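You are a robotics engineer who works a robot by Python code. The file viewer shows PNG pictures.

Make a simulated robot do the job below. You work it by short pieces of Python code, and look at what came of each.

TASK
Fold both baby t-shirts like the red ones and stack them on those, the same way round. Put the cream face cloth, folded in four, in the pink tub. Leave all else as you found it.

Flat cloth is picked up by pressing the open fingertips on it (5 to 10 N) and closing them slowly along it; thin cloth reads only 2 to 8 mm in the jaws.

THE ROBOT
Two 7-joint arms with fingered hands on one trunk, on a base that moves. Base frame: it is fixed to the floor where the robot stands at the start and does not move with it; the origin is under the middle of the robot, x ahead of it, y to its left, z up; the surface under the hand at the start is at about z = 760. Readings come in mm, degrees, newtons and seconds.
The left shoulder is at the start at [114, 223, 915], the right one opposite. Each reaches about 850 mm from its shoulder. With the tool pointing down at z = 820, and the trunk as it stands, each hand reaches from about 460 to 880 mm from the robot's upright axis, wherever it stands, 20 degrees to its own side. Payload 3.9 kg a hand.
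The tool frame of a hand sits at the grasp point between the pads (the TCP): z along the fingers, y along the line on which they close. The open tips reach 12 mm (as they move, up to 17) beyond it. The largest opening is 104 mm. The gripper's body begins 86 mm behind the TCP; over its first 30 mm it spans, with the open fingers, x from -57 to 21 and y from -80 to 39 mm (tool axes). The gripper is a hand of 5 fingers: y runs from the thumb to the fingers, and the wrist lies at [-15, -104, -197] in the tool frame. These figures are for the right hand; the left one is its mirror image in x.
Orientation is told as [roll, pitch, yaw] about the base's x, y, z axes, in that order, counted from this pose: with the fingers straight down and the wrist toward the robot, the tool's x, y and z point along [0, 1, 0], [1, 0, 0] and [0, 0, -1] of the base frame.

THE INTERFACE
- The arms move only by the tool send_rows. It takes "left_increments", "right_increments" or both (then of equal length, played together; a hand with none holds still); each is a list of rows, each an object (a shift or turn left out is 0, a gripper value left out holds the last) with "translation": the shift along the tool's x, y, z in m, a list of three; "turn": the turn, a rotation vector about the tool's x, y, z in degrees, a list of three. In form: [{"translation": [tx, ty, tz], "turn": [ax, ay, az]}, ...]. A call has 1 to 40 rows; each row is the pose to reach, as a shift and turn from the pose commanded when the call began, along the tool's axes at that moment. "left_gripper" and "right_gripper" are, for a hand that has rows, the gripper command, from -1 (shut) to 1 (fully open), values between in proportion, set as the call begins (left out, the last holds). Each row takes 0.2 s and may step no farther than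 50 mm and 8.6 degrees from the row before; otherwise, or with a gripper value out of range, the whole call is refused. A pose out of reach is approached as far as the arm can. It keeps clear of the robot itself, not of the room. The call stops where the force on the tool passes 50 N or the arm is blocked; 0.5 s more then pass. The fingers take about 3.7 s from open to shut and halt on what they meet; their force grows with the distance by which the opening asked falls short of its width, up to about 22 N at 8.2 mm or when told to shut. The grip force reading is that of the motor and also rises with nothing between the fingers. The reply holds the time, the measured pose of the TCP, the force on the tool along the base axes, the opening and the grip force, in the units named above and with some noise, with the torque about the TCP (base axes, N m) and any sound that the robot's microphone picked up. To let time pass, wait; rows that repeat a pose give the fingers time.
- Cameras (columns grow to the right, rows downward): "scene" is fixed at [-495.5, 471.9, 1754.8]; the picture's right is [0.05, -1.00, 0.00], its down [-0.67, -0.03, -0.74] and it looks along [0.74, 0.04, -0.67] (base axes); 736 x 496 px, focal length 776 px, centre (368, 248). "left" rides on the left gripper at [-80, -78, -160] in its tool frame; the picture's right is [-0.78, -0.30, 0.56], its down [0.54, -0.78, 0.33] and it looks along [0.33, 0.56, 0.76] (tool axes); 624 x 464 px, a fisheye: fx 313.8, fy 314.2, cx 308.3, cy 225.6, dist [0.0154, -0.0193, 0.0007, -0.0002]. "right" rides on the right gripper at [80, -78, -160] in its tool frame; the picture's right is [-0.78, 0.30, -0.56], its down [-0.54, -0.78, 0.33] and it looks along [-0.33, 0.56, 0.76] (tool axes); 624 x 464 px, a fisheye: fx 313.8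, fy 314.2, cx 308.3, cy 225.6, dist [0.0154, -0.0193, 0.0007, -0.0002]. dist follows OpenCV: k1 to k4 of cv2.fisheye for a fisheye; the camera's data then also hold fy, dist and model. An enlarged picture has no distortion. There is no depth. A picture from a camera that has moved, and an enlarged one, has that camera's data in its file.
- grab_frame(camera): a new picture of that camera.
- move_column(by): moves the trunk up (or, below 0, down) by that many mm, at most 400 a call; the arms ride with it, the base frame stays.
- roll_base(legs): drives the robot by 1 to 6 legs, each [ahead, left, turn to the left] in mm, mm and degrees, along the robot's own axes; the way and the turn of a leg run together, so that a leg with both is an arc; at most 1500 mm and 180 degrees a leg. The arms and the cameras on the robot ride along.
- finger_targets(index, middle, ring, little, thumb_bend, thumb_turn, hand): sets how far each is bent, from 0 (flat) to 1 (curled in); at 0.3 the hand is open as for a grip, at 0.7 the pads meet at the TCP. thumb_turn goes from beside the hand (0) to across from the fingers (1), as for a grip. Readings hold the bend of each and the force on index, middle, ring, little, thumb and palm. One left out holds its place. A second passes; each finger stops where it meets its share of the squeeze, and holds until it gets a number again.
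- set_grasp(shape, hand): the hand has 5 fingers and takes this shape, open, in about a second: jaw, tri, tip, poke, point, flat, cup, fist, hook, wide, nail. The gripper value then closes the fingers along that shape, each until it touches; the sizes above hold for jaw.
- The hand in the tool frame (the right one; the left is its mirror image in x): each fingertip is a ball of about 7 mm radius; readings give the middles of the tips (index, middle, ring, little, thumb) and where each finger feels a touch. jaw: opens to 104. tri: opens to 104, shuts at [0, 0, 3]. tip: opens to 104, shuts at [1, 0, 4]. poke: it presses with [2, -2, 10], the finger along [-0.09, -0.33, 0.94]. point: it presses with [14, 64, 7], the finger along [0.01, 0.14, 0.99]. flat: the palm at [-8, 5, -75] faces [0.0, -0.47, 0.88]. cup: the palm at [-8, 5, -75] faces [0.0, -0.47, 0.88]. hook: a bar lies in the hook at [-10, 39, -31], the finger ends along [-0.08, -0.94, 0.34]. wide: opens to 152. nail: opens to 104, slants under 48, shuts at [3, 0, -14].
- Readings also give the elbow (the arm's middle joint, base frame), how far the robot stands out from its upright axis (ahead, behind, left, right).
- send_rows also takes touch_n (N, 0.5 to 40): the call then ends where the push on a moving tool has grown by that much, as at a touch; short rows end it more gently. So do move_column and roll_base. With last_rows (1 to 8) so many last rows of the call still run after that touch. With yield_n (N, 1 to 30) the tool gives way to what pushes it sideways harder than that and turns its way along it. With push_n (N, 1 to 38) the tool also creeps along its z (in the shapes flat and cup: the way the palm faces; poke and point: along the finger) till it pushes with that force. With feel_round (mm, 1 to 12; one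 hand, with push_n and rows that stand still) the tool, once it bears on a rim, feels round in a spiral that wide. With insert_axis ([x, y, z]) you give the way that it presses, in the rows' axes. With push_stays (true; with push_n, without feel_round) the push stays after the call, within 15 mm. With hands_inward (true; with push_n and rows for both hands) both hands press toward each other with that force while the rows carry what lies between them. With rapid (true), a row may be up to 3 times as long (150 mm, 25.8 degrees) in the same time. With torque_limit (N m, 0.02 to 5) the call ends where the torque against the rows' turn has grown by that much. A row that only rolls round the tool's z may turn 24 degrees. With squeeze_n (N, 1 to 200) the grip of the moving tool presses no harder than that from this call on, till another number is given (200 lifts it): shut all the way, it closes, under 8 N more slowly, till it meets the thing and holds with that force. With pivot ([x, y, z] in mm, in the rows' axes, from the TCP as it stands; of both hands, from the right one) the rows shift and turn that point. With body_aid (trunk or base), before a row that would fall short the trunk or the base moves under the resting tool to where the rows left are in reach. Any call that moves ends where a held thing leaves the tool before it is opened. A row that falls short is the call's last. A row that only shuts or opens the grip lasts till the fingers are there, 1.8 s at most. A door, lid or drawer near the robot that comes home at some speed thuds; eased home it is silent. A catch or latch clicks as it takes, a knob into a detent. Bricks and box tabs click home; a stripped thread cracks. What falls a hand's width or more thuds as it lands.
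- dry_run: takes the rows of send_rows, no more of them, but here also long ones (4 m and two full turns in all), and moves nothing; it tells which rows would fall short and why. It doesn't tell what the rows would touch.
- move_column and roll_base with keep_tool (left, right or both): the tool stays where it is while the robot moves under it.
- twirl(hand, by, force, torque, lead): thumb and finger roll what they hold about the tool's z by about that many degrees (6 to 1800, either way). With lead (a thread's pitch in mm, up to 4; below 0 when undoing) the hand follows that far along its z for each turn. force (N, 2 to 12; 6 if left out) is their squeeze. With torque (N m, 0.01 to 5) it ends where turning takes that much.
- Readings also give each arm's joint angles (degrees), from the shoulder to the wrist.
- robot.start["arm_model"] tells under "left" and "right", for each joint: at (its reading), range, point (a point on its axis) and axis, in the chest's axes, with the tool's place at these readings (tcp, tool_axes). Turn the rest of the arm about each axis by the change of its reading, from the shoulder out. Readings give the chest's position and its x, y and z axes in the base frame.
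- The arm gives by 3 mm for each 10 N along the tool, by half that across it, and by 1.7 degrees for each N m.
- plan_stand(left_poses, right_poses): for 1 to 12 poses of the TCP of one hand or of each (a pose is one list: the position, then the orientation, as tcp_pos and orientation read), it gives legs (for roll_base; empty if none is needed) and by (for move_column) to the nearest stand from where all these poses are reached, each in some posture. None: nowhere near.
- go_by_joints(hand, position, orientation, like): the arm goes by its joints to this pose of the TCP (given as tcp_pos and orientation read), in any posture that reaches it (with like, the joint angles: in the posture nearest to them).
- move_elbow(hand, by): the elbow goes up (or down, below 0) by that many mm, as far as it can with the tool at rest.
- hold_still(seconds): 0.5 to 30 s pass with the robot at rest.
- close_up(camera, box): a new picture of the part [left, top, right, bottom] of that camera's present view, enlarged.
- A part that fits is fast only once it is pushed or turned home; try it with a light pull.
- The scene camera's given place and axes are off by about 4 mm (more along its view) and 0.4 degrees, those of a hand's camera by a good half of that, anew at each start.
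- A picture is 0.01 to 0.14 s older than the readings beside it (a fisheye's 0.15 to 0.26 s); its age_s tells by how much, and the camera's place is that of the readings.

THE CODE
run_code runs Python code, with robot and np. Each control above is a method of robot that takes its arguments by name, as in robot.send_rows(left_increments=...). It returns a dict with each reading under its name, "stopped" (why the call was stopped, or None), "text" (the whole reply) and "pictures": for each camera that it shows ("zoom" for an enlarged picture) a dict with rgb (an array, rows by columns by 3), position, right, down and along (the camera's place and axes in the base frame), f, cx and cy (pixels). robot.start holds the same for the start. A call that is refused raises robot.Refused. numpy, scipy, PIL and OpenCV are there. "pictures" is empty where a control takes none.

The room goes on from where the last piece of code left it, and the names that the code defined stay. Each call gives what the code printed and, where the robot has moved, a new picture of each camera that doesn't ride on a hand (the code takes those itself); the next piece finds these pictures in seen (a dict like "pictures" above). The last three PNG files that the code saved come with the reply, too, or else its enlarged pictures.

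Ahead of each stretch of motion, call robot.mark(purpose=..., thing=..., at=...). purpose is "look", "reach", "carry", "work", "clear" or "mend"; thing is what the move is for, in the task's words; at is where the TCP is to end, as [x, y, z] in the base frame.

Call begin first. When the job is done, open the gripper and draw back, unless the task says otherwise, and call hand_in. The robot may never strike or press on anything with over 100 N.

Request:
begin()

```text
The code runs in /workdir/runs/start0.
time: 0.0
left_tcp_pos: [318.9, 383.0, 910.0]
left_orientation: [0.0, 0.0, 0.0]
left_ft_force: [0.0, 0.0, 0.0]
left_wrist_torque: [0.0, 0.0, 0.0]
left_grip_width: 103.7
left_gripper_force: 0.0
left_shape: jaw
left_bend: [0.3, 0.3, 0.3, 0.3, 0.3, 0.97]
left_finger forces: [0.0, 0.0, 0.0, 0.0, 0.0, 0.0]
left_fingertips: [[-6.3, 57.9, 3.0], [11.0, 59.3, 4.2], [27.8, 60.2, 0.0], [42.8, 56.9, -19.1], [-0.4, -59.0, 2.4]]
left_joint angles: [98.2, 118.7, -31.2, 135.3, 113.6, -82.7, 26.7]
left_elbow: [-27.0, 515.0, 966.0]
right_tcp_pos: [433.2, 58.6, 946.4]
right_orientation: [-0.1, -0.1, -0.1]
right_ft_force: [0.0, 0.0, 0.0]
right_wrist_torque: [0.0, 0.0, 0.0]
right_grip_width: 103.7
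right_gripper_force: 0.1
right_shape: jaw
right_bend: [0.3, 0.3, 0.3, 0.3, 0.3, 0.97]
right_finger forces: [0.0, 0.0, 0.0, 0.0, 0.0, 0.0]
right_fingertips: [[5.6, 57.3, 3.0], [-10.9, 59.2, 3.8], [-28.1, 59.2, -0.5], [-43.2, 57.2, -19.3], [-0.4, -59.3, 2.0]]
right_joint angles: [145.1, 8.5, -76.5, 106.4, -89.8, 103.5, -82.5]
right_elbow: [384.0, -252.0, 1100.0]
trunk travel left (down, up): [-64.0, 327.0]
robot x, y, heading: [-0.1, -3.1, -0.1]
stands out: [510.0, 460.0, 600.0, 310.0]
chest position: [78.1, 1.9, 929.3]
chest axes: [[0.9294, -0.0007, -0.3692], [0.0, 1.0, -0.002], [0.3692, 0.0019, 0.9294]]
at 0 s; pictures: scene
```

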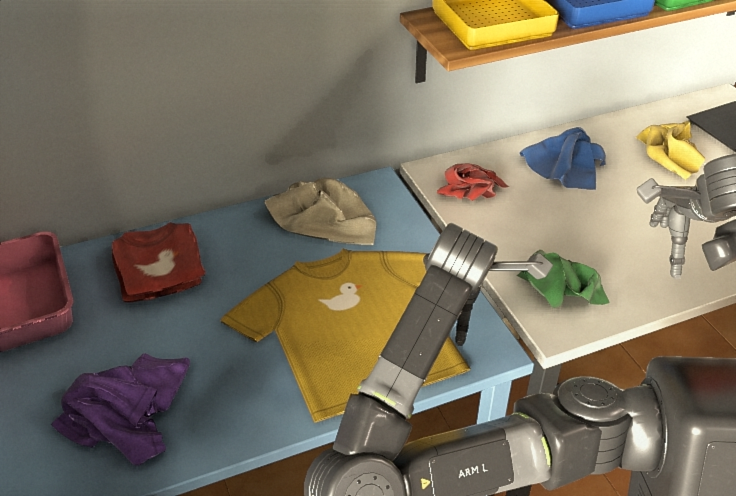

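```python
from PIL import Image
import json
print(robot.start.keys())
print(json.dumps(robot.start["arm_model"]))
for k,v in robot.start['pictures'].items():
    print(k,{a:(b if a!='rgb' else b.shape) for a,b in v.items()})
r=robot.close_up(camera='scene',box=[90,200,230,320]); print(r['text']); z=r['pictures']['zoom']; print({a:(b if a!='rgb' else b.shape) for a,b in z.items()}); Image.fromarray(z['rgb']).save('red.png')
r=robot.close_up(camera='scene',box=[30,330,220,480]); Image.fromarray(r['pictures']['zoom']['rgb']).save('purple.png')
r=robot.close_up(camera='scene',box=[245,160,395,265]); Image.fromarray(r['pictures']['zoom']['rgb']).save('cream.png')
```

```text
dict_keys(['stopped', 'text', 'time', 'left_tcp_pos', 'left_orientation', 'left_ft_force', 'left_wrist_torque', 'left_grip_width', 'left_gripper_force', 'left_shape', 'left_bend', 'left_finger forces', 'left_fingertips', 'left_joint angles', 'left_elbow', 'right_tcp_pos', 'right_orientation', 'right_ft_force', 'right_wrist_torque', 'right_grip_width', 'right_gripper_force', 'right_shape', 'right_bend', 'right_finger forces', 'right_fingertips', 'right_joint angles', 'right_elbow', 'trunk travel left (down, up)', 'robot x, y, heading', 'stands out', 'chest position', 'chest axes', 'pictures', 'arm_model'])
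{"left": {"at": [98.15, 118.75, -31.22, 135.27, 113.62, -82.69, 26.75], "range": [[-66.0, 170.0], [-23.0, 147.0], [-147.0, 147.0], [2.0, 144.0], [-164.0, 164.0], [-115.0, 115.0], [-172.0, 172.0]], "point": [[38.3, 151.7, 0.5], [38.3, 221.2, 0.6], [-8.6, 307.4, -6.0], [-111.3, 513.3, -3.2], [-58.4, 485.8, 75.6], [58.6, 393.6, 217.4], [105.6, 393.8, 188.9]], "axis": [[0.0007, -1.0, -0.0019], [-0.1433, -0.0019, 0.9897], [0.4766, -0.8765, 0.0673], [0.816, 0.4127, -0.4047], [-0.5687, 0.4483, -0.6896], [-0.2324, -0.8918, -0.3881], [-0.855, -0.0029, 0.5186]], "slides": [false, false, false, false, false, false, false], "tcp": [228.7, 379.4, 72.9], "tool_axes": [[-0.0011, 1.0, 0.0037], [0.9288, -0.0003, 0.3707], [0.3707, 0.0038, -0.9287]]}, "right": {"at": [145.11, 8.53, -76.53, 106.36, -89.81, 103.47, -82.51], "range": [[-66.0, 170.0], [-23.0, 147.0], [-147.0, 147.0], [2.0, 144.0], [-164.0, 164.0], [-115.0, 115.0], [-172.0, 172.0]], "point": [[38.5, -155.4, -0.1], [38.6, -224.9, -0.2], [94.1, -239.6, 79.6], [221.4, -254.6, 270.8], [206.0, -158.7, 289.2], [151.7, 39.6, 292.1], [198.7, 39.6, 263.6]], "axis": [[0.0007, -1.0, -0.0019], [0.8211, 0.0017, -0.5708], [0.5646, -0.1494, 0.8118], [-0.8181, -0.2319, 0.5263], [-0.2642, 0.9644, 0.0143], [-0.5135, -0.1281, -0.8484], [0.8555, 0.0005, -0.5179]], "slides": [false, false, false, false, false, false, false], "tcp": [321.9, 54.8, 147.8], "tool_axes": [[0.0007, 1.0, 0.0022], [0.9284, -0.0015, 0.3715], [0.3715, 0.0017, -0.9284]]}}
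scene {'position': array([-495.5,  471.9, 1754.8]), 'right': array([ 0.0476, -0.9989,  0.    ]), 'down': array([-0.6673, -0.0318, -0.7441]), 'along': array([ 0.7433,  0.0354, -0.668 ]), 'f': 776.2, 'cx': 368.0, 'cy': 248.0, 'age_s': 0.035, 'rgb': (496, 736, 3)}
right {'position': array([ 356.6,  139.9, 1105.5]), 'right': array([ 0.2952, -0.7754,  0.5582]), 'down': array([-0.7767, -0.535 , -0.3324]), 'along': array([ 0.5564, -0.3355, -0.7602]), 'f': 313.8, 'cx': 308.3, 'cy': 225.6, 'fy': 314.2, 'dist': array([ 0.0154, -0.0193,  0.0007, -0.0002]), 'model': 'fisheye', 'age_s': 0.245, 'rgb': (464, 624, 3)}
left {'position': array([ 241.1,  302. , 1069.3]), 'right': array([-0.2957, -0.7759, -0.5572]), 'down': array([-0.7772,  0.5345, -0.3319]), 'along': array([ 0.5554,  0.3349, -0.7611]), 'f': 313.8, 'cx': 308.3, 'cy': 225.6, 'fy': 314.2, 'dist': array([ 0.0154, -0.0193,  0.0007, -0.0002]), 'model': 'fisheye', 'age_s': 0.197, 'rgb': (464, 624, 3)}
4.13 times; it has an f, cx and cy of its own
{'position': array([-495.5,  471.9, 1754.8]), 'right': array([ 0.0476, -0.9989,  0.    ]), 'down': array([-0.6673, -0.0318, -0.7441]), 'along': array([ 0.7433,  0.0354, -0.668 ]), 'f': 3208.2, 'cx': 1227.7, 'cy': 198.4, 'age_s': 0.035, 'rgb': (496, 736, 3)}
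at 0 s; pictures: red.png, purple.png, cream.png
```

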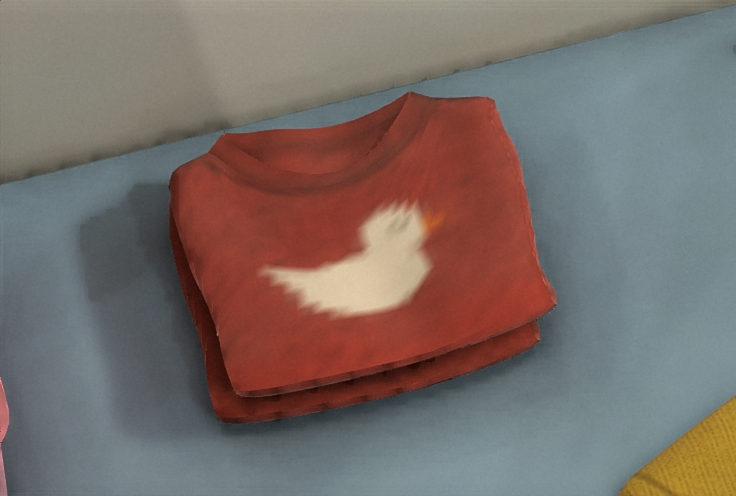

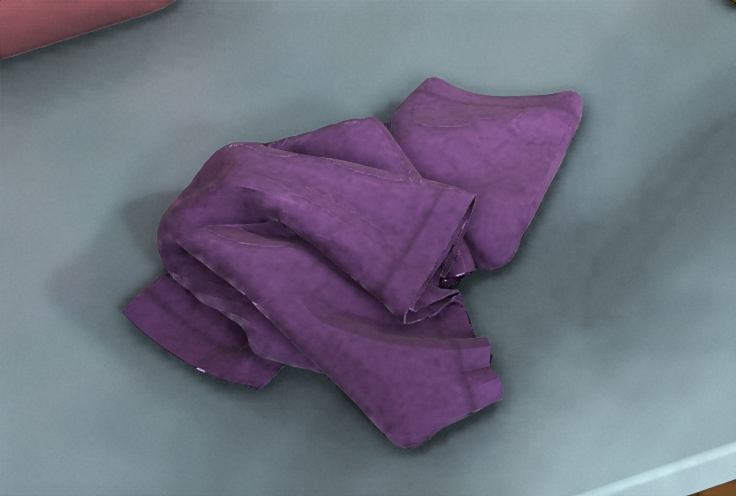

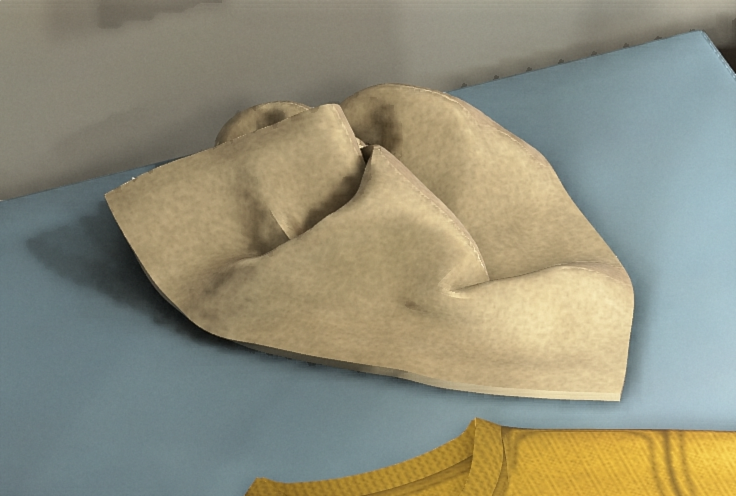

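```python
r=robot.close_up(camera='scene',box=[205,230,505,435]); Image.fromarray(r['pictures']['zoom']['rgb']).save('yellow.png')
L=robot.grab_frame(camera='left'); Image.fromarray(L['pictures']['left']['rgb']).resize((1248,928),Image.LANCZOS).save('l.png')
R=robot.grab_frame(camera='right'); Image.fromarray(R['pictures']['right']['rgb']).resize((1248,928),Image.LANCZOS).save('r.png')
print(L['text'])
```

```text
taken
at 0 s; pictures: yellow.png, l.png, r.png
```

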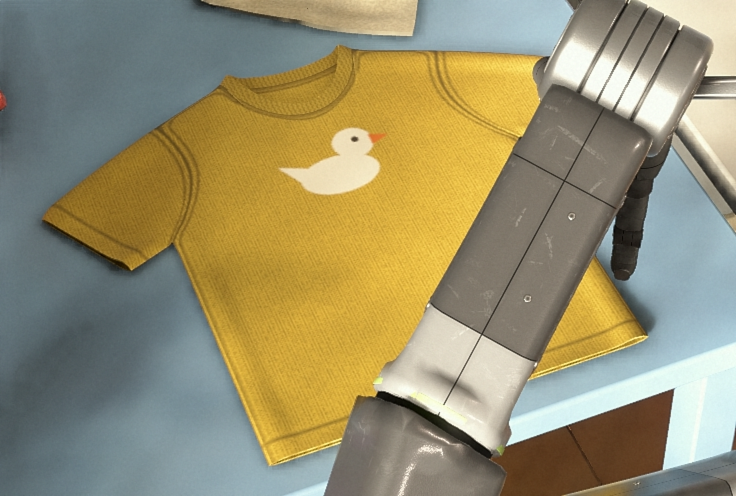

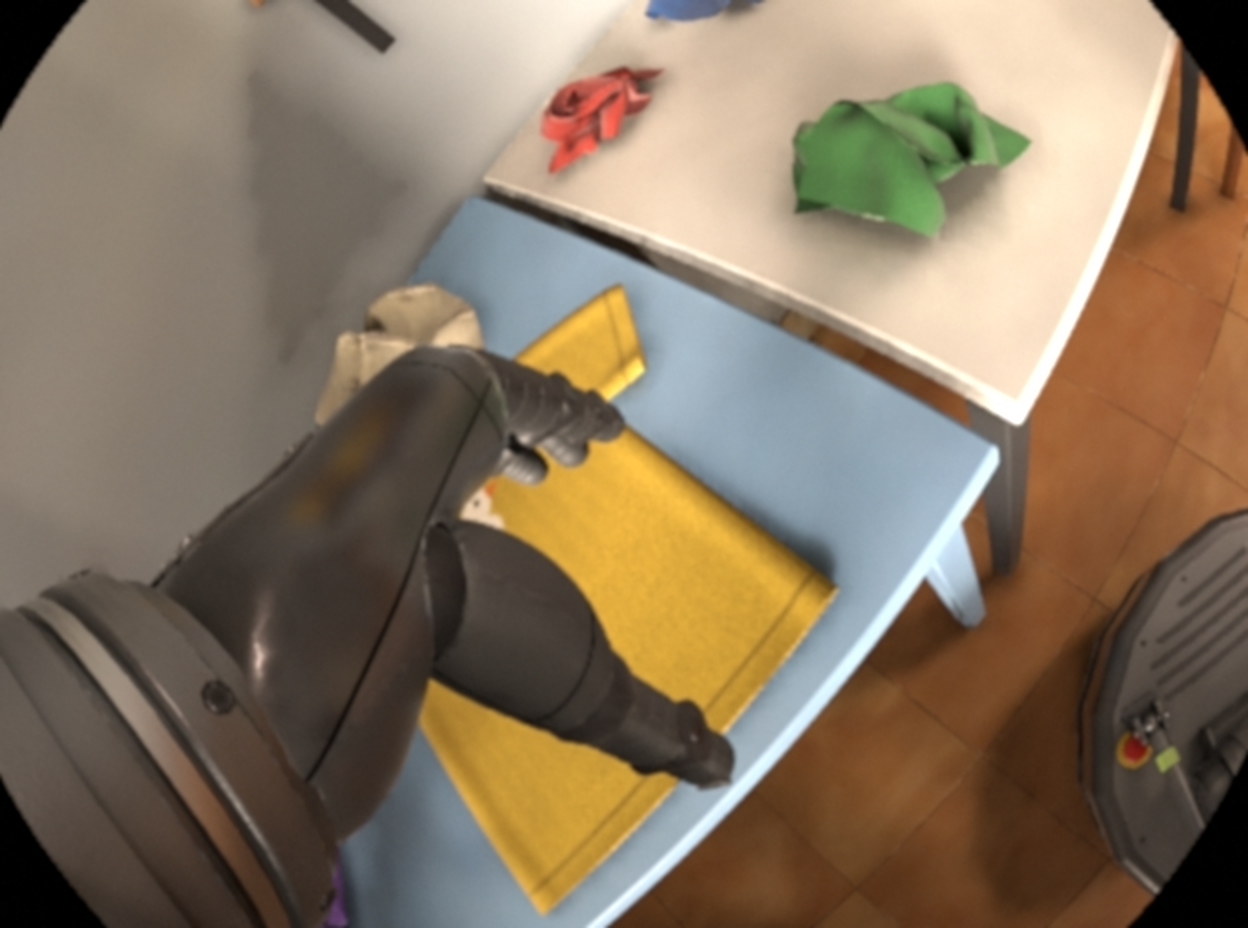

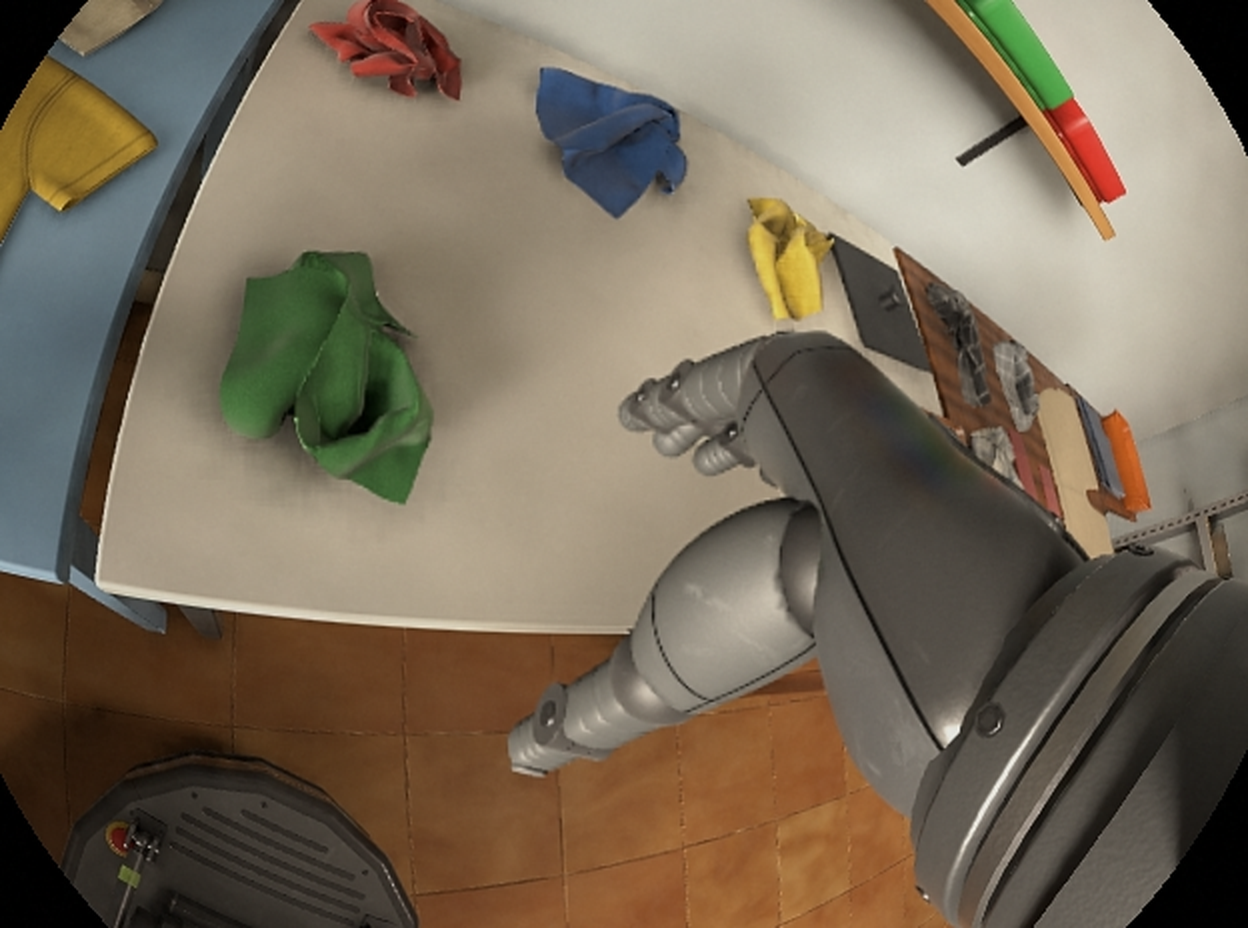

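```python
import cv2
from scipy.spatial.transform import Rotation as Rot
def proj(cam,P):
    P=np.asarray(P,float); d=P-cam['position']
    x=d@cam['right']; y=d@cam['down']; z=d@cam['along']
    if cam.get('model')=='fisheye':
        r=np.hypot(x,y); th=np.arctan2(r,z); k=cam['dist']
        td=th*(1+k[0]*th**2+k[1]*th**4+k[2]*th**6+k[3]*th**8)
        s=td/np.maximum(r,1e-9)
        u=cam['cx']+cam['f']*x*s; v=cam['cy']+cam['fy']*y*s
        bad=th>1.35
        u=np.where(bad,-1e4,u); v=np.where(bad,-1e4,v)
        return np.stack([u,v],-1)
    z=np.where(z<1,1e-6,z)
    return np.stack([cam['cx']+cam['f']*x/z,cam['cy']+cam['f']*y/z],-1)
def ray(cam,uv):
    u,v=uv
    if cam.get('model')=='fisheye':
        a=(u-cam['cx'])/cam['f']; b=(v-cam['cy'])/cam['fy']; td=np.hypot(a,b); k=cam['dist']; th=td
        for i in range(20): th=td/(1+k[0]*th**2+k[1]*th**4+k[2]*th**6+k[3]*th**8)
        s=np.sin(th)/max(td,1e-9); d=a*s*cam['right']+b*s*cam['down']+np.cos(th)*cam['along']
    else:
        d=(u-cam['cx'])/cam['f']*cam['right']+(v-cam['cy'])/cam['f']*cam['down']+cam['along']
    return d/np.linalg.norm(d)
def bp(cam,uv,z=760):
    d=ray(cam,uv); t=(z-cam['position'][2])/d[2]; return cam['position']+t*d
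def tri(obs):
    A=np.zeros((3,3)); b=np.zeros(3)
    for cam,uv in obs:
        d=ray(cam,uv); M=np.eye(3)-np.outer(d,d); A+=M; b+=M@cam['position']
    p=np.linalg.solve(A,b)
    return p,[float(np.linalg.norm(np.cross(p-c['position'],ray(c,uv)))) for c,uv in obs]
def ortho(cam,x0,x1,y0,y1,z=760,s=1.0,grid=50,name=None):
    xs=np.arange(x1,x0,-1/s); ys=np.arange(y1,y0,-1/s)
    X,Y=np.meshgrid(xs,ys,indexing='ij')
    uv=proj(cam,np.stack([X,Y,np.full_like(X,z)],-1)).astype(np.float32)
    im=cv2.remap(np.ascontiguousarray(cam['rgb']),uv[...,0],uv[...,1],cv2.INTER_CUBIC)
    if grid:
        ov=im.copy()
        for x in range(int(np.ceil(x0/grid))*grid,int(x1)+1,grid):
            r=int((x1-x)*s); cv2.line(ov,(0,r),(im.shape[1],r),(255,255,255),1)
        for y in range(int(np.ceil(y0/grid))*grid,int(y1)+1,grid):
            c=int((y1-y)*s); cv2.line(ov,(c,0),(c,im.shape[0]),(255,255,255),1)
        im=cv2.addWeighted(im,0.75,ov,0.25,0)
        for x in range(int(np.ceil(x0/grid))*grid,int(x1)+1,grid):
            r=int((x1-x)*s); cv2.putText(im,str(x),(2,r-2),0,0.4,(0,255,0),1)
        for y in range(int(np.ceil(y0/grid))*grid,int(y1)+1,grid):
            c=int((y1-y)*s); cv2.putText(im,str(y),(c+2,12),0,0.4,(0,255,0),1)
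    if name: Image.fromarray(im).save(name)
    return im
S0=robot.grab_frame(camera='scene')['pictures']['scene']
ortho(S0,0,1100,0,1400,s=0.9,name='o.png')
Lc=L['pictures']['left']; Rc=R['pictures']['right']
ortho(Lc,100,900,100,900,s=1.2,name='ol.png')
# table corners
print(tri([(S0,(532,364)),(Lc,(998/2,452/2)),(Rc,(62/2,570/2))]))
print(tri([(S0,(470,371)),(Lc,(836/2,591/2))]))
print(tri([(S0,(314,422)),(Lc,(544/2,912/2))]))
print(tri([(S0,(393,167)),(Lc,(473/2,197/2))]))
```

```text
(array([345.1998607 , 245.47968738, 752.64008534]), [5.524323284152665, 7.360986806204451, 9.261341594027899])
(array([314.6932217 , 348.45398803, 768.81976492]), [3.8077774376643636, 3.8077774376643427])
(array([207.61001799, 589.28560556, 763.25211765]), [1.906036946752931, 1.9060369467528582])
(array([858.06829778, 485.61512931, 768.13038554]), [5.313532890141271, 5.313532890141194])
at 0 s; pictures: o.png, ol.png
```

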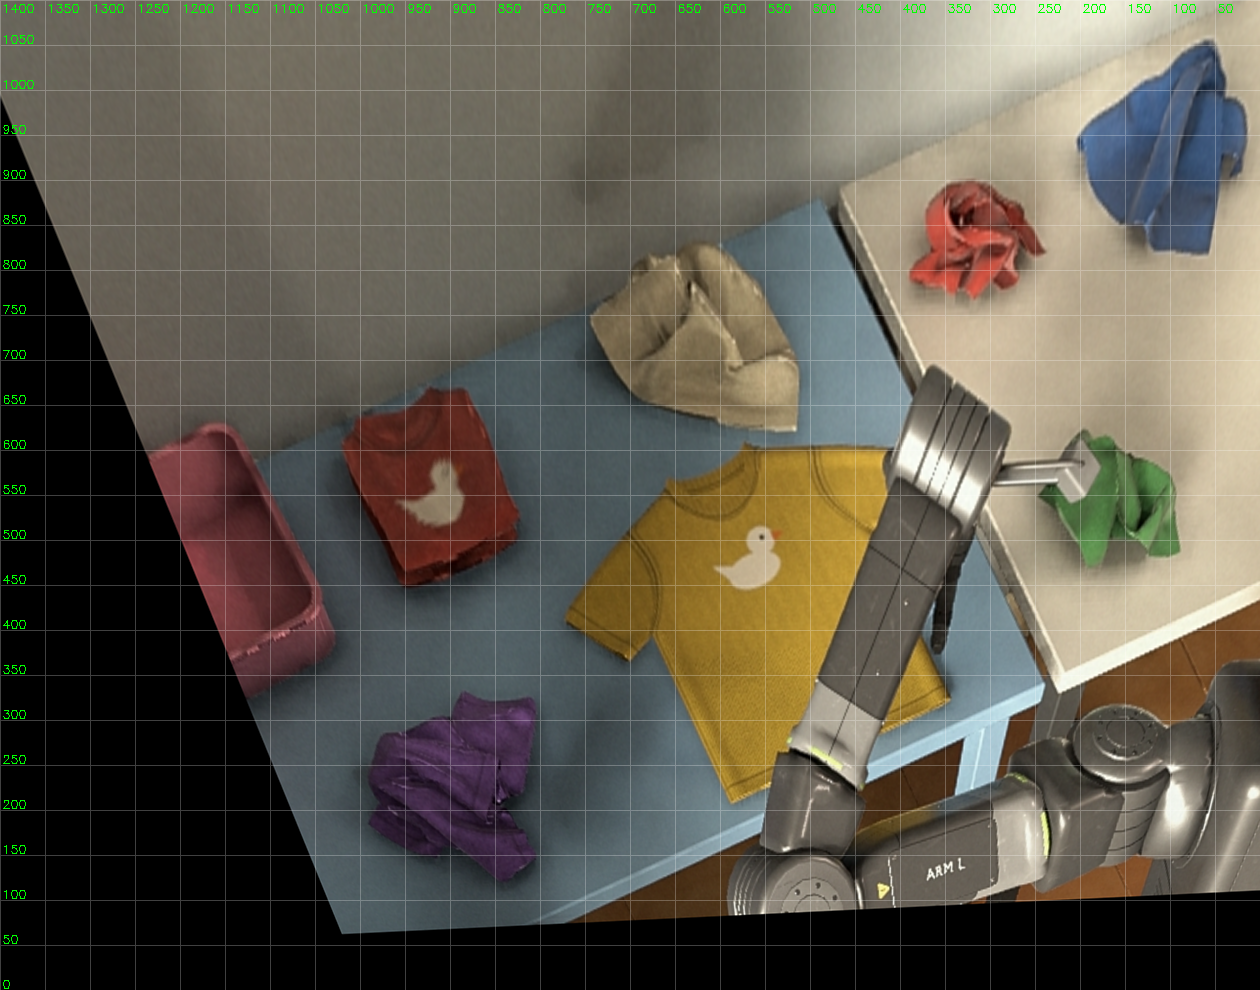

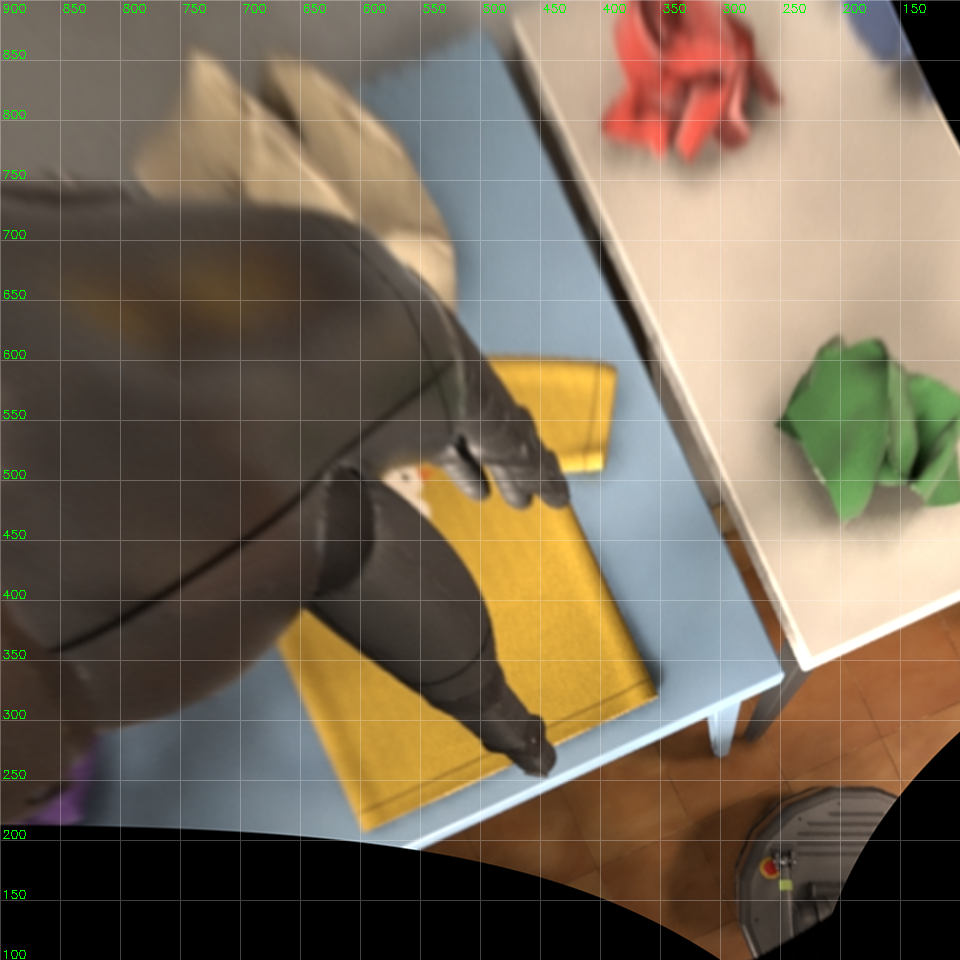

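```python
for uv in [(532,364),(393,167),(150,494),(300,440),(420,397),(70,243),(200,212)]:
    print(uv,bp(S0,uv).round(1))
TH=np.radians(24.6); O=np.array([338.,244.,0])
def setframe():
    global EA,EB,RT
    EA=np.array([np.cos(TH),np.sin(TH),0]); EB=np.array([-np.sin(TH),np.cos(TH),0]); RT=np.stack([EA,EB,[0,0,1]],1)
setframe()
def W(p): return O+np.asarray(p,float)@RT.T
def T(P): return (np.asarray(P,float)-O)@RT
def bpt(cam,uv,z=760): return T(bp(cam,uv,z))
def torth(cams,a0,a1,b0,b1,z=760,s=1.0,grid=50,name=None,marks=()):
    if isinstance(cams,dict): cams=[cams]
    As=np.arange(a1,a0,-1/s); Bs=np.arange(b1,b0,-1/s)
    A,B=np.meshgrid(As,Bs,indexing='ij')
    P=W(np.stack([A,B,np.full_like(A,z)],-1))
    im=np.zeros(A.shape+(3,),np.uint8)
    for cam in cams:
        uv=proj(cam,P).astype(np.float32); h,w=cam['rgb'].shape[:2]
        ok=(uv[...,0]>=1)&(uv[...,0]<w-2)&(uv[...,1]>=1)&(uv[...,1]<h-2)
        t=cv2.remap(np.ascontiguousarray(cam['rgb']),uv[...,0],uv[...,1],cv2.INTER_CUBIC); im[ok]=t[ok]
    if grid:
        ov=im.copy()
        for x in range(int(np.ceil(a0/grid))*grid,int(a1)+1,grid):
            r=int((a1-x)*s); cv2.line(ov,(0,r),(im.shape[1],r),(255,255,255),1)
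        for y in range(int(np.ceil(b0/grid))*grid,int(b1)+1,grid):
            c=int((b1-y)*s); cv2.line(ov,(c,0),(c,im.shape[0]),(255,255,255),1)
        im=cv2.addWeighted(im,0.78,ov,0.22,0)
        for x in range(int(np.ceil(a0/grid))*grid,int(a1)+1,grid):
            r=int((a1-x)*s); cv2.putText(im,str(x),(2,r-2),0,0.4,(0,255,0),1)
        for y in range(int(np.ceil(b0/grid))*grid,int(b1)+1,grid):
            c=int((b1-y)*s); cv2.putText(im,str(y),(c+2,12),0,0.4,(0,255,0),1)
    for m in marks:
        cv2.circle(im,(int((b1-m[1])*s),int((a1-m[0])*s)),4,(255,0,255),1)
    if name: Image.fromarray(im).save(name)
    return im
def tiles(a0,a1,b0,b1,w=200):
    S=robot.grab_frame(camera='scene')['pictures']['scene']
    uv=proj(S,W([[a,b,760] for a in (a0,a1) for b in (b0,b1)]))
    u0,v0=np.maximum(uv.min(0),0); u1,v1=np.minimum(uv.max(0),[736,496])
    h=w*496/736; out=[S]
    nu=max(1,int(np.ceil((u1-u0)/(w-6)))); nv=max(1,int(np.ceil((v1-v0)/(h-6))))
    for u in np.linspace(u0,max(u0,u1-w),nu):
        for v in np.linspace(v0,max(v0,v1-h),nv):
            u=min(u,736-w); v=min(v,496-h)
            out.append(robot.close_up(camera='scene',box=[int(u),int(v),int(u+w),int(v+h)])['pictures']['zoom'])
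    return out
C0=tiles(-50,650,-50,1050)
torth(C0,-60,680,-60,1060,s=1.3,name='o.png')
print(T([0,0,0]))
r=robot.close_up(camera='scene',box=[0,215,200,360]); Image.fromarray(r['pictures']['zoom']['rgb']).save('tub.png')
```

```text
(532, 364) [339.  241.6 760. ]
(393, 167) [877.  482.9 760. ]
(150, 494) [ 75.1 808.6 760. ]
(300, 440) [174.7 606.2 760. ]
(420, 397) [263.2 425.7 760. ]
(70, 243) [ 598.5 1100.5  760. ]
(200, 212) [704.2 869.3 760. ]
[-408.89431817  -81.15070282    0.        ]
at 0 s; pictures: o.png, tub.png
```

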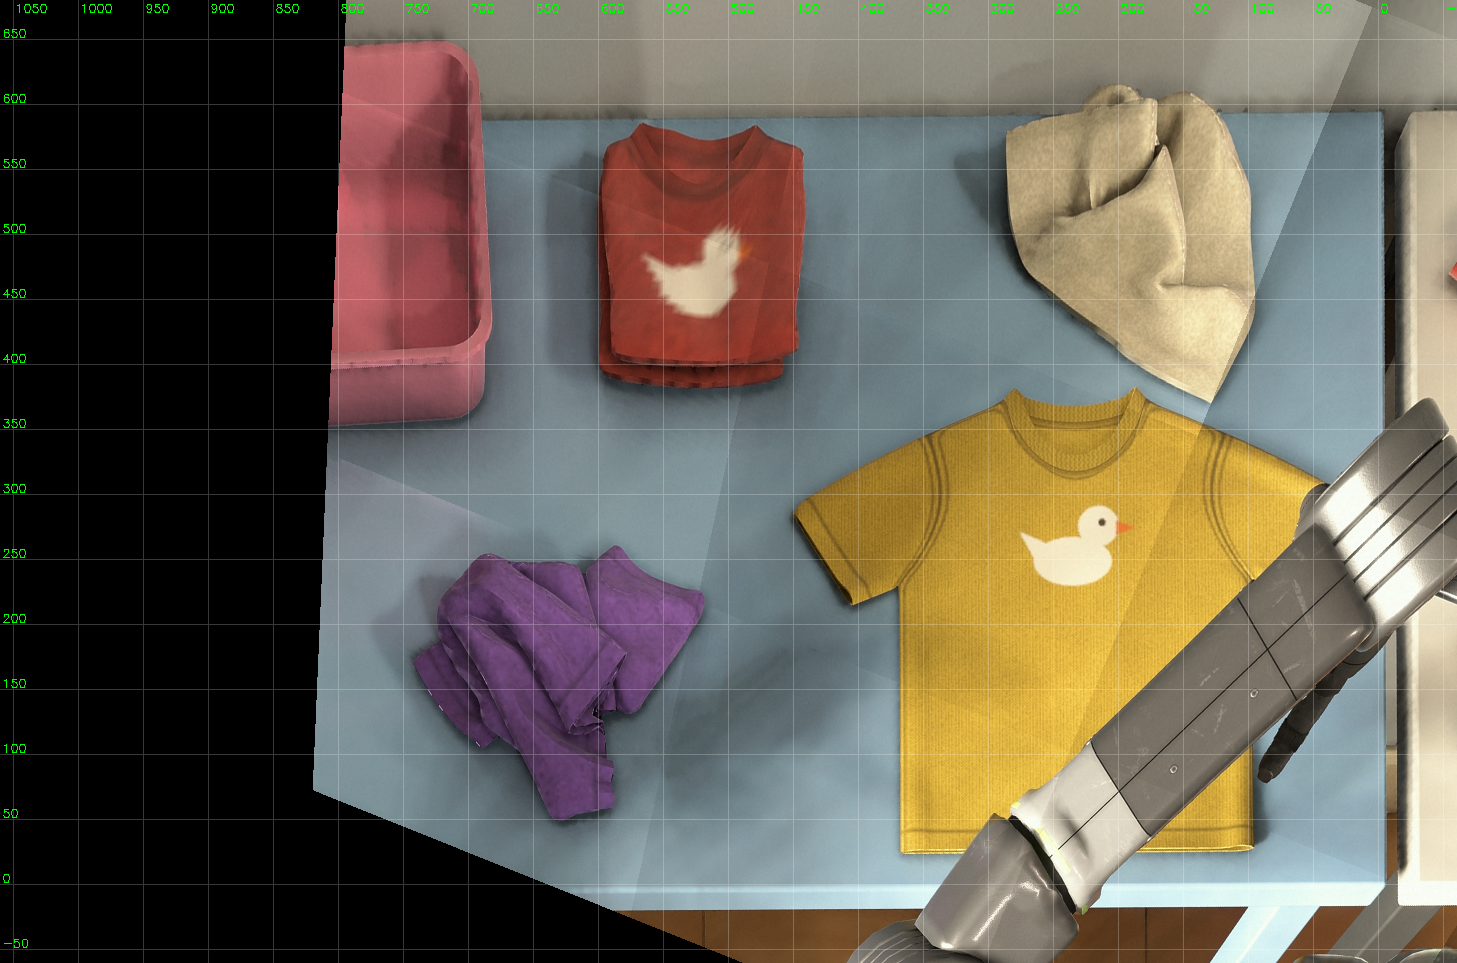

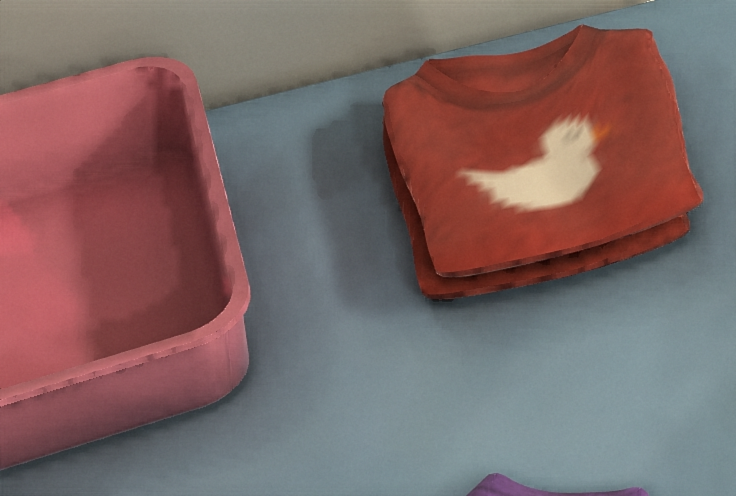

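```python
from scipy.optimize import least_squares
AM=robot.start['arm_model']
R0=np.array([[0,1,0],[1,0,0],[0,0,-1.]]).T
def ori2R(o): return Rot.from_euler('xyz',o,degrees=True).as_matrix()@R0
def R2ori(R): return Rot.from_matrix(R@R0.T).as_euler('xyz',degrees=True)
def rod(ax,t):
    x,y,z=ax; K=np.array([[0,-z,y],[z,0,-x],[-y,x,0]]); return np.eye(3)+np.sin(t)*K+(1-np.cos(t))*K@K
for h in AM:
    m=AM[h]; m['P']=np.array(m['point']); m['A']=np.array(m['axis']); m['A']/=np.linalg.norm(m['A'],axis=1)[:,None]; m['q0']=np.array(m['at']); m['lo'],m['hi']=np.array(m['range']).T
    m['Rt']=Rot.from_matrix(np.array(m['tool_axes']).T).as_matrix()
def fk(h,q):
    m=AM[h]; R=np.eye(3); t=np.zeros(3); pts=[]; axs=[]
    for i in range(7):
        pts.append(R@m['P'][i]+t); axs.append(R@m['A'][i])
        Ri=rod(m['A'][i],np.radians(q[i]-m['q0'][i])); ti=m['P'][i]-Ri@m['P'][i]
        t=R@ti+t; R=R@Ri
    return R@np.array(m['tcp'])+t,R@m['Rt'],np.array(pts),np.array(axs)
def ik(h,p,Rg,q,it=60,center=0.3):
    m=AM[h]; q=np.array(q,float); mid=(m['lo']+m['hi'])/2; half=(m['hi']-m['lo'])/2
    for k in range(it):
        x,R,pts,axs=fk(h,q)
        e=np.r_[p-x,200*Rot.from_matrix(Rg@R.T).as_rotvec()]
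        J=np.r_[np.cross(axs,x-pts).T,200*axs.T]
        Ji=J.T@np.linalg.inv(J@J.T+100*np.eye(6))
        u=(q-mid)/half
        g=-center*u**5*0.3 if k<it-10 else 0*u
        dq=Ji@e+(np.eye(7)-Ji@J)@g
        n=np.abs(dq).max()
        if n>0.3: dq*=0.3/n
        q=np.clip(q+np.degrees(dq),m['lo'],m['hi'])
    x,R,pts,axs=fk(h,q)
    err=np.linalg.norm(np.r_[p-x,200*Rot.from_matrix(Rg@R.T).as_rotvec()])
    return q,err,np.minimum(q-m['lo'],m['hi']-q).min(),pts
st=robot.start
CP=np.array(st['chest position']); CR=np.array(st['chest axes']).T
for h in ('left','right'):
    x,R,pts,_=fk(h,st[h+'_joint angles']); print(h,(CP+CR@x).round(1),R2ori(CR@R).round(1),(CP+pts@CR.T).round())
# reach map for left hand, for several trunk guesses
def chest(dz,tilt,x=78): return np.array([x,0,929+dz]),rod([0,1,0],np.radians(tilt))
seeds=[[30,40,-40,90,40,-40,0],[60,70,-60,100,80,-60,20],[98,118,-31,135,113,-82,27]]
for dz,tilt,x in [(0,21.7,78),(150,21.7,78),(250,10,40),(320,0,0)]:
    cp,cr=chest(dz,tilt,x)
    print('trunk',dz,tilt)
    for z in (770,1130):
      for y in (-100,100,300):
        row=[]
        for X in range(300,951,75):
            best=(-1,None)
            for s in seeds[:2]:
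                q,e,mg,_=ik('left',cr.T@(np.array([X,y,z])-cp),cr.T@ori2R([0,0,0]),s,it=40)
                if e<2 and mg>best[0]: best=(mg,q)
            row.append('%4d'%best[0])
        print(z,y,' '.join(row))
```

```text
left [317.6 381.1 912. ] [ 0.2 -0.1 -0.1] [[ 114.  154.  915.]
 [ 114.  223.  915.]
 [  68.  309.  926.]
 [ -26.  515.  966.]
 [  52.  488. 1020.]
 [ 213.  396. 1109.]
 [ 246.  396. 1065.]]
right [431.5  56.8 947.6] [-0.  -0.1 -0. ] [[ 114. -154.  915.]
 [ 114. -223.  915.]
 [ 195. -238.  969.]
 [ 384. -252. 1100.]
 [ 376. -156. 1122.]
 [ 327.   42. 1145.]
 [ 360.   42. 1101.]]
trunk 0 21.7
770 -100    9   15   14   15   20   19    7   -1   -1
770 100   -1   -1    5   17   22   27   34   26   -1
770 300   -1   -1    4   18   33   35   39   30   -1
1130 -100   -1    1    4    6   -1   -1   -1   -1   -1
1130 100   -1    0    2    5    7   14   -1   -1   -1
1130 300   14   -1    0    2    5   13   -1   -1   -1
trunk 150 21.7
770 -100    1    3    6   16   23   18    5   -1   -1
770 100   -1   -1    7   21   30   38   40   22   -1
770 300   -1   -1    6   20   36   51   54   25   -1
1130 -100    9   11   12   13   15    9   -1   -1   -1
1130 100    6    8   11   12   14   17   24   -1   -1
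1130 300   11   17    6   10   14   18   24   -1   -1
trunk 250 10
770 -100   13   13   21   23   19    8   -1   -1   -1
770 100    5   13   24   38   46   42   28   -1   -1
770 300    4   12   24   37   54   63   34   -1   -1
1130 -100   19   18   17   18   20   12   -1   -1   -1
1130 100   -1    6   17   18   22   26   32   -1   -1
1130 300   -1    5   18   22   26   29   36   -1   -1
trunk 320 0
770 -100   21   25   23   18    7   -1   -1   -1   -1
770 100   21   30   42   50   42   29   -1   -1   -1
770 300   21   30   41   56   63   35   -1   -1   -1
1130 -100   18   18   18   22   19    7   -1   -1   -1
1130 100   -1    6   20   24   28   35   25   -1   -1
1130 300   -1    5   19   33   36   39   27   -1   -1
at 0 s; pictures: none, as the robot has not moved
```

```python
ST=dict(robot.start)
def upd(r):
    global ST
    ST.update({k:v for k,v in r.items() if k not in('pictures',)})
    return r
def show(r=None,hands=('left','right')):
    if r is not None: upd(r)
    print('t',ST['time'],'stopped',ST['stopped'])
    for h in hands:
        p=T(ST[h+'_tcp_pos']); o=R2ori(RT.T@ori2R(ST[h+'_orientation']))
        print(h,'tab',p.round(1),'ori',o.round(1),'F',ST[h+'_ft_force'],'w',ST[h+'_grip_width'],'gf',ST[h+'_gripper_force'],'ff',ST[h+'_finger forces'],'q',np.round(ST[h+'_joint angles']).astype(int).tolist())
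def base():
    x,y,hd=ST['robot x, y, heading']; p=T([x,y,0]); return np.array([p[0],p[1],hd-np.degrees(TH)])
def leg_to(a,b,hd=0):
    x,y,h0=ST['robot x, y, heading']; d=W([a,b,0])[:2]-[x,y]; c,s=np.cos(np.radians(h0)),np.sin(np.radians(h0))
    return [float(c*d[0]+s*d[1]),float(-s*d[0]+c*d[1]),float(hd+np.degrees(TH)-h0)]
robot.mark(purpose='reach',thing='yellow baby t-shirt',at=W([335,330,800]).tolist())
r=robot.move_column(by=260); print(r['text']); show(r)
```

```text
time: 3.8
left_tcp_pos: [317.8, 383.5, 1169.5]
left_orientation: [-0.1, -0.2, 0.0]
left_ft_force: [0.0, -0.2, 0.0]
left_wrist_torque: [0.02, 0.0, 0.01]
left_grip_width: 103.7
left_gripper_force: 0.0
left_shape: jaw
left_bend: [0.3, 0.3, 0.3, 0.3, 0.3, 0.97]
left_finger forces: [0.0, 0.1, 0.0, 0.1, 0.1, 0.0]
left_fingertips: [[-6.3, 57.9, 3.0], [11.0, 59.3, 4.2], [27.8, 60.2, 0.0], [42.8, 56.9, -19.1], [-0.4, -59.0, 2.4]]
left_joint angles: [54.3, 104.6, -23.2, 129.4, 96.8, -76.1, 33.6]
left_elbow: [-34.0, 542.0, 1269.0]
right_tcp_pos: [432.7, 59.2, 1206.0]
right_orientation: [-0.4, -0.1, 0.0]
right_ft_force: [0.0, 0.1, -0.1]
right_wrist_torque: [0.0, -0.01, 0.02]
right_grip_width: 103.7
right_gripper_force: 0.1
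right_shape: jaw
right_bend: [0.3, 0.3, 0.3, 0.3, 0.3, 0.97]
right_finger forces: [0.1, 0.0, 0.1, 0.1, 0.1, 0.0]
right_fingertips: [[5.6, 57.3, 3.0], [-10.9, 59.2, 3.8], [-28.1, 59.2, -0.5], [-43.2, 57.2, -19.3], [-0.4, -59.3, 2.0]]
right_joint angles: [119.0, 9.4, -85.6, 95.4, -98.7, 93.9, -94.7]
right_elbow: [303.0, -257.0, 1364.0]
trunk travel left (down, up): [-324.0, 67.0]
robot x, y, heading: [-0.1, -3.1, -0.1]
stands out: [510.0, 350.0, 620.0, 310.0]
chest position: [-24.7, 2.6, 1209.7]
chest axes: [[0.9998, -0.0001, -0.0179], [0.0, 1.0, -0.0022], [0.0179, 0.0022, 0.9998]]
t 3.8 stopped None
left tab [  39.7  135.2 1169.5] ori [ -0.1  -0.2 -24.6] F [0.0, -0.2, 0.0] w 103.7 gf 0.0 ff [0.0, 0.1, 0.0, 0.1, 0.1, 0.0] q [54, 105, -23, 129, 97, -76, 34]
right tab [   9.2 -207.4 1206. ] ori [ -0.4  -0.1 -24.6] F [0.0, 0.1, -0.1] w 103.7 gf 0.1 ff [0.1, 0.0, 0.1, 0.1, 0.1, 0.0] q [119, 9, -86, 95, -99, 94, -95]
at 4 s; pictures: scene
```

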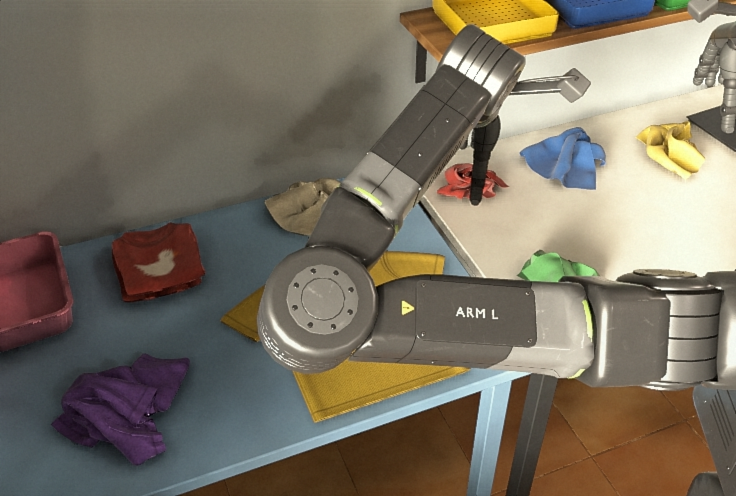

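```python
leg=leg_to(-345,265,0); print(leg)
r=robot.roll_base(legs=[leg]); show(r); print(base(), ST['stands out'], ST['chest position'])
def snap(scale=1.5,save=True):
    global Lc,Rc
    Lc=robot.grab_frame(camera='left')['pictures']['left']; Rc=robot.grab_frame(camera='right')['pictures']['right']
    if save:
        im=np.concatenate([Lc['rgb'],Rc['rgb']],1); Image.fromarray(im).resize((int(im.shape[1]*scale),int(im.shape[0]*scale)),Image.LANCZOS).save('hands.png')
snap()
```

```text
[-86.50188139883528, 344.28024574899337, 24.700000000000003]
t 6.8 stopped None
left tab [-102.2  650.  1170. ] ori [-0.2 -0.2 -0.2] F [-0.3, -0.2, 0.3] w 103.7 gf 0.1 ff [0.1, 0.0, 0.1, 0.0, 0.1, 0.1] q [54, 105, -23, 129, 97, -76, 34]
right tab [  10.8  324.9 1206.9] ori [-0.3  0.  -0.3] F [0.1, 0.3, -0.2] w 103.7 gf 0.1 ff [0.0, 0.0, 0.0, 0.0, 0.0, 0.0] q [119, 10, -86, 95, -98, 94, -95]
[-4.21188569e+02  2.66743378e+02 -1.00000000e-01] [510.0, 350.0, 620.0, 310.0] [-180.3, 304.0, 1209.7]
at 7 s; pictures: scene, hands.png
```

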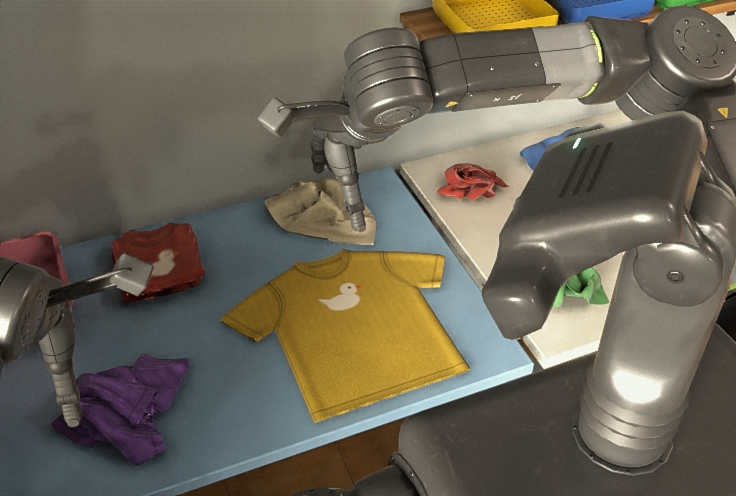

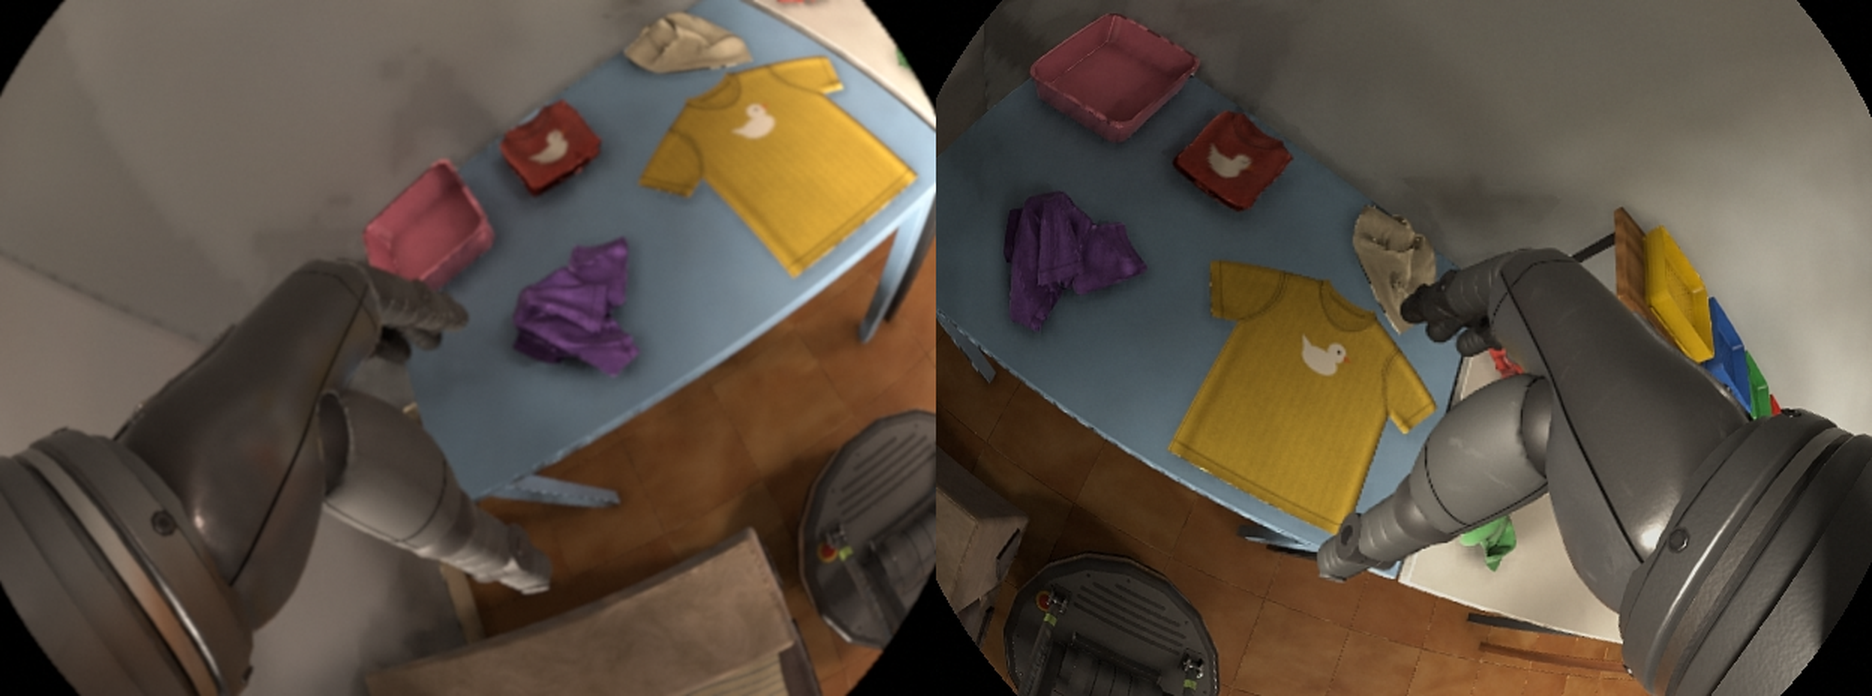

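```python
torth(Rc,-60,680,-60,1260,s=1.0,name='o.png')
r=robot.close_up(camera='right',box=[140,60,260,150]); Zr=r['pictures']['zoom']; Image.fromarray(Zr['rgb']).save('red.png')
r=robot.close_up(camera='left',box=[230,250,624,464]); Zb=r['pictures']['zoom']; Image.fromarray(Zb['rgb']).save('box.png')
p,e=tri([(Lc,(752/1.5,530/1.5)),(Rc,((1026-936)/1.5,516/1.5))]); print(T(p),e)
for uv in [(752,530),(368,678),(795,690)]: print(bpt(Lc,np.array(uv)/1.5,p[2]))
for uv in [(800,545),(850,440),(830,610)]: print('base',bpt(Lc,np.array(uv)/1.5,250))
```

```text
[-214.24288922  587.31310056   82.67801672] [13.659385029084307, 13.659385029084131]
[-226.40449687  581.08236323   82.67801672]
[-257.13180659 1923.4748365    82.67801672]
[-678.08224713  630.44934854   82.67801672]
base [-305.08119827  500.06195656  250.        ]
base [-172.5824754  298.163546   250.       ]
base [-473.55788731  494.53470615  250.        ]
at 7 s; pictures: o.png, red.png, box.png
```

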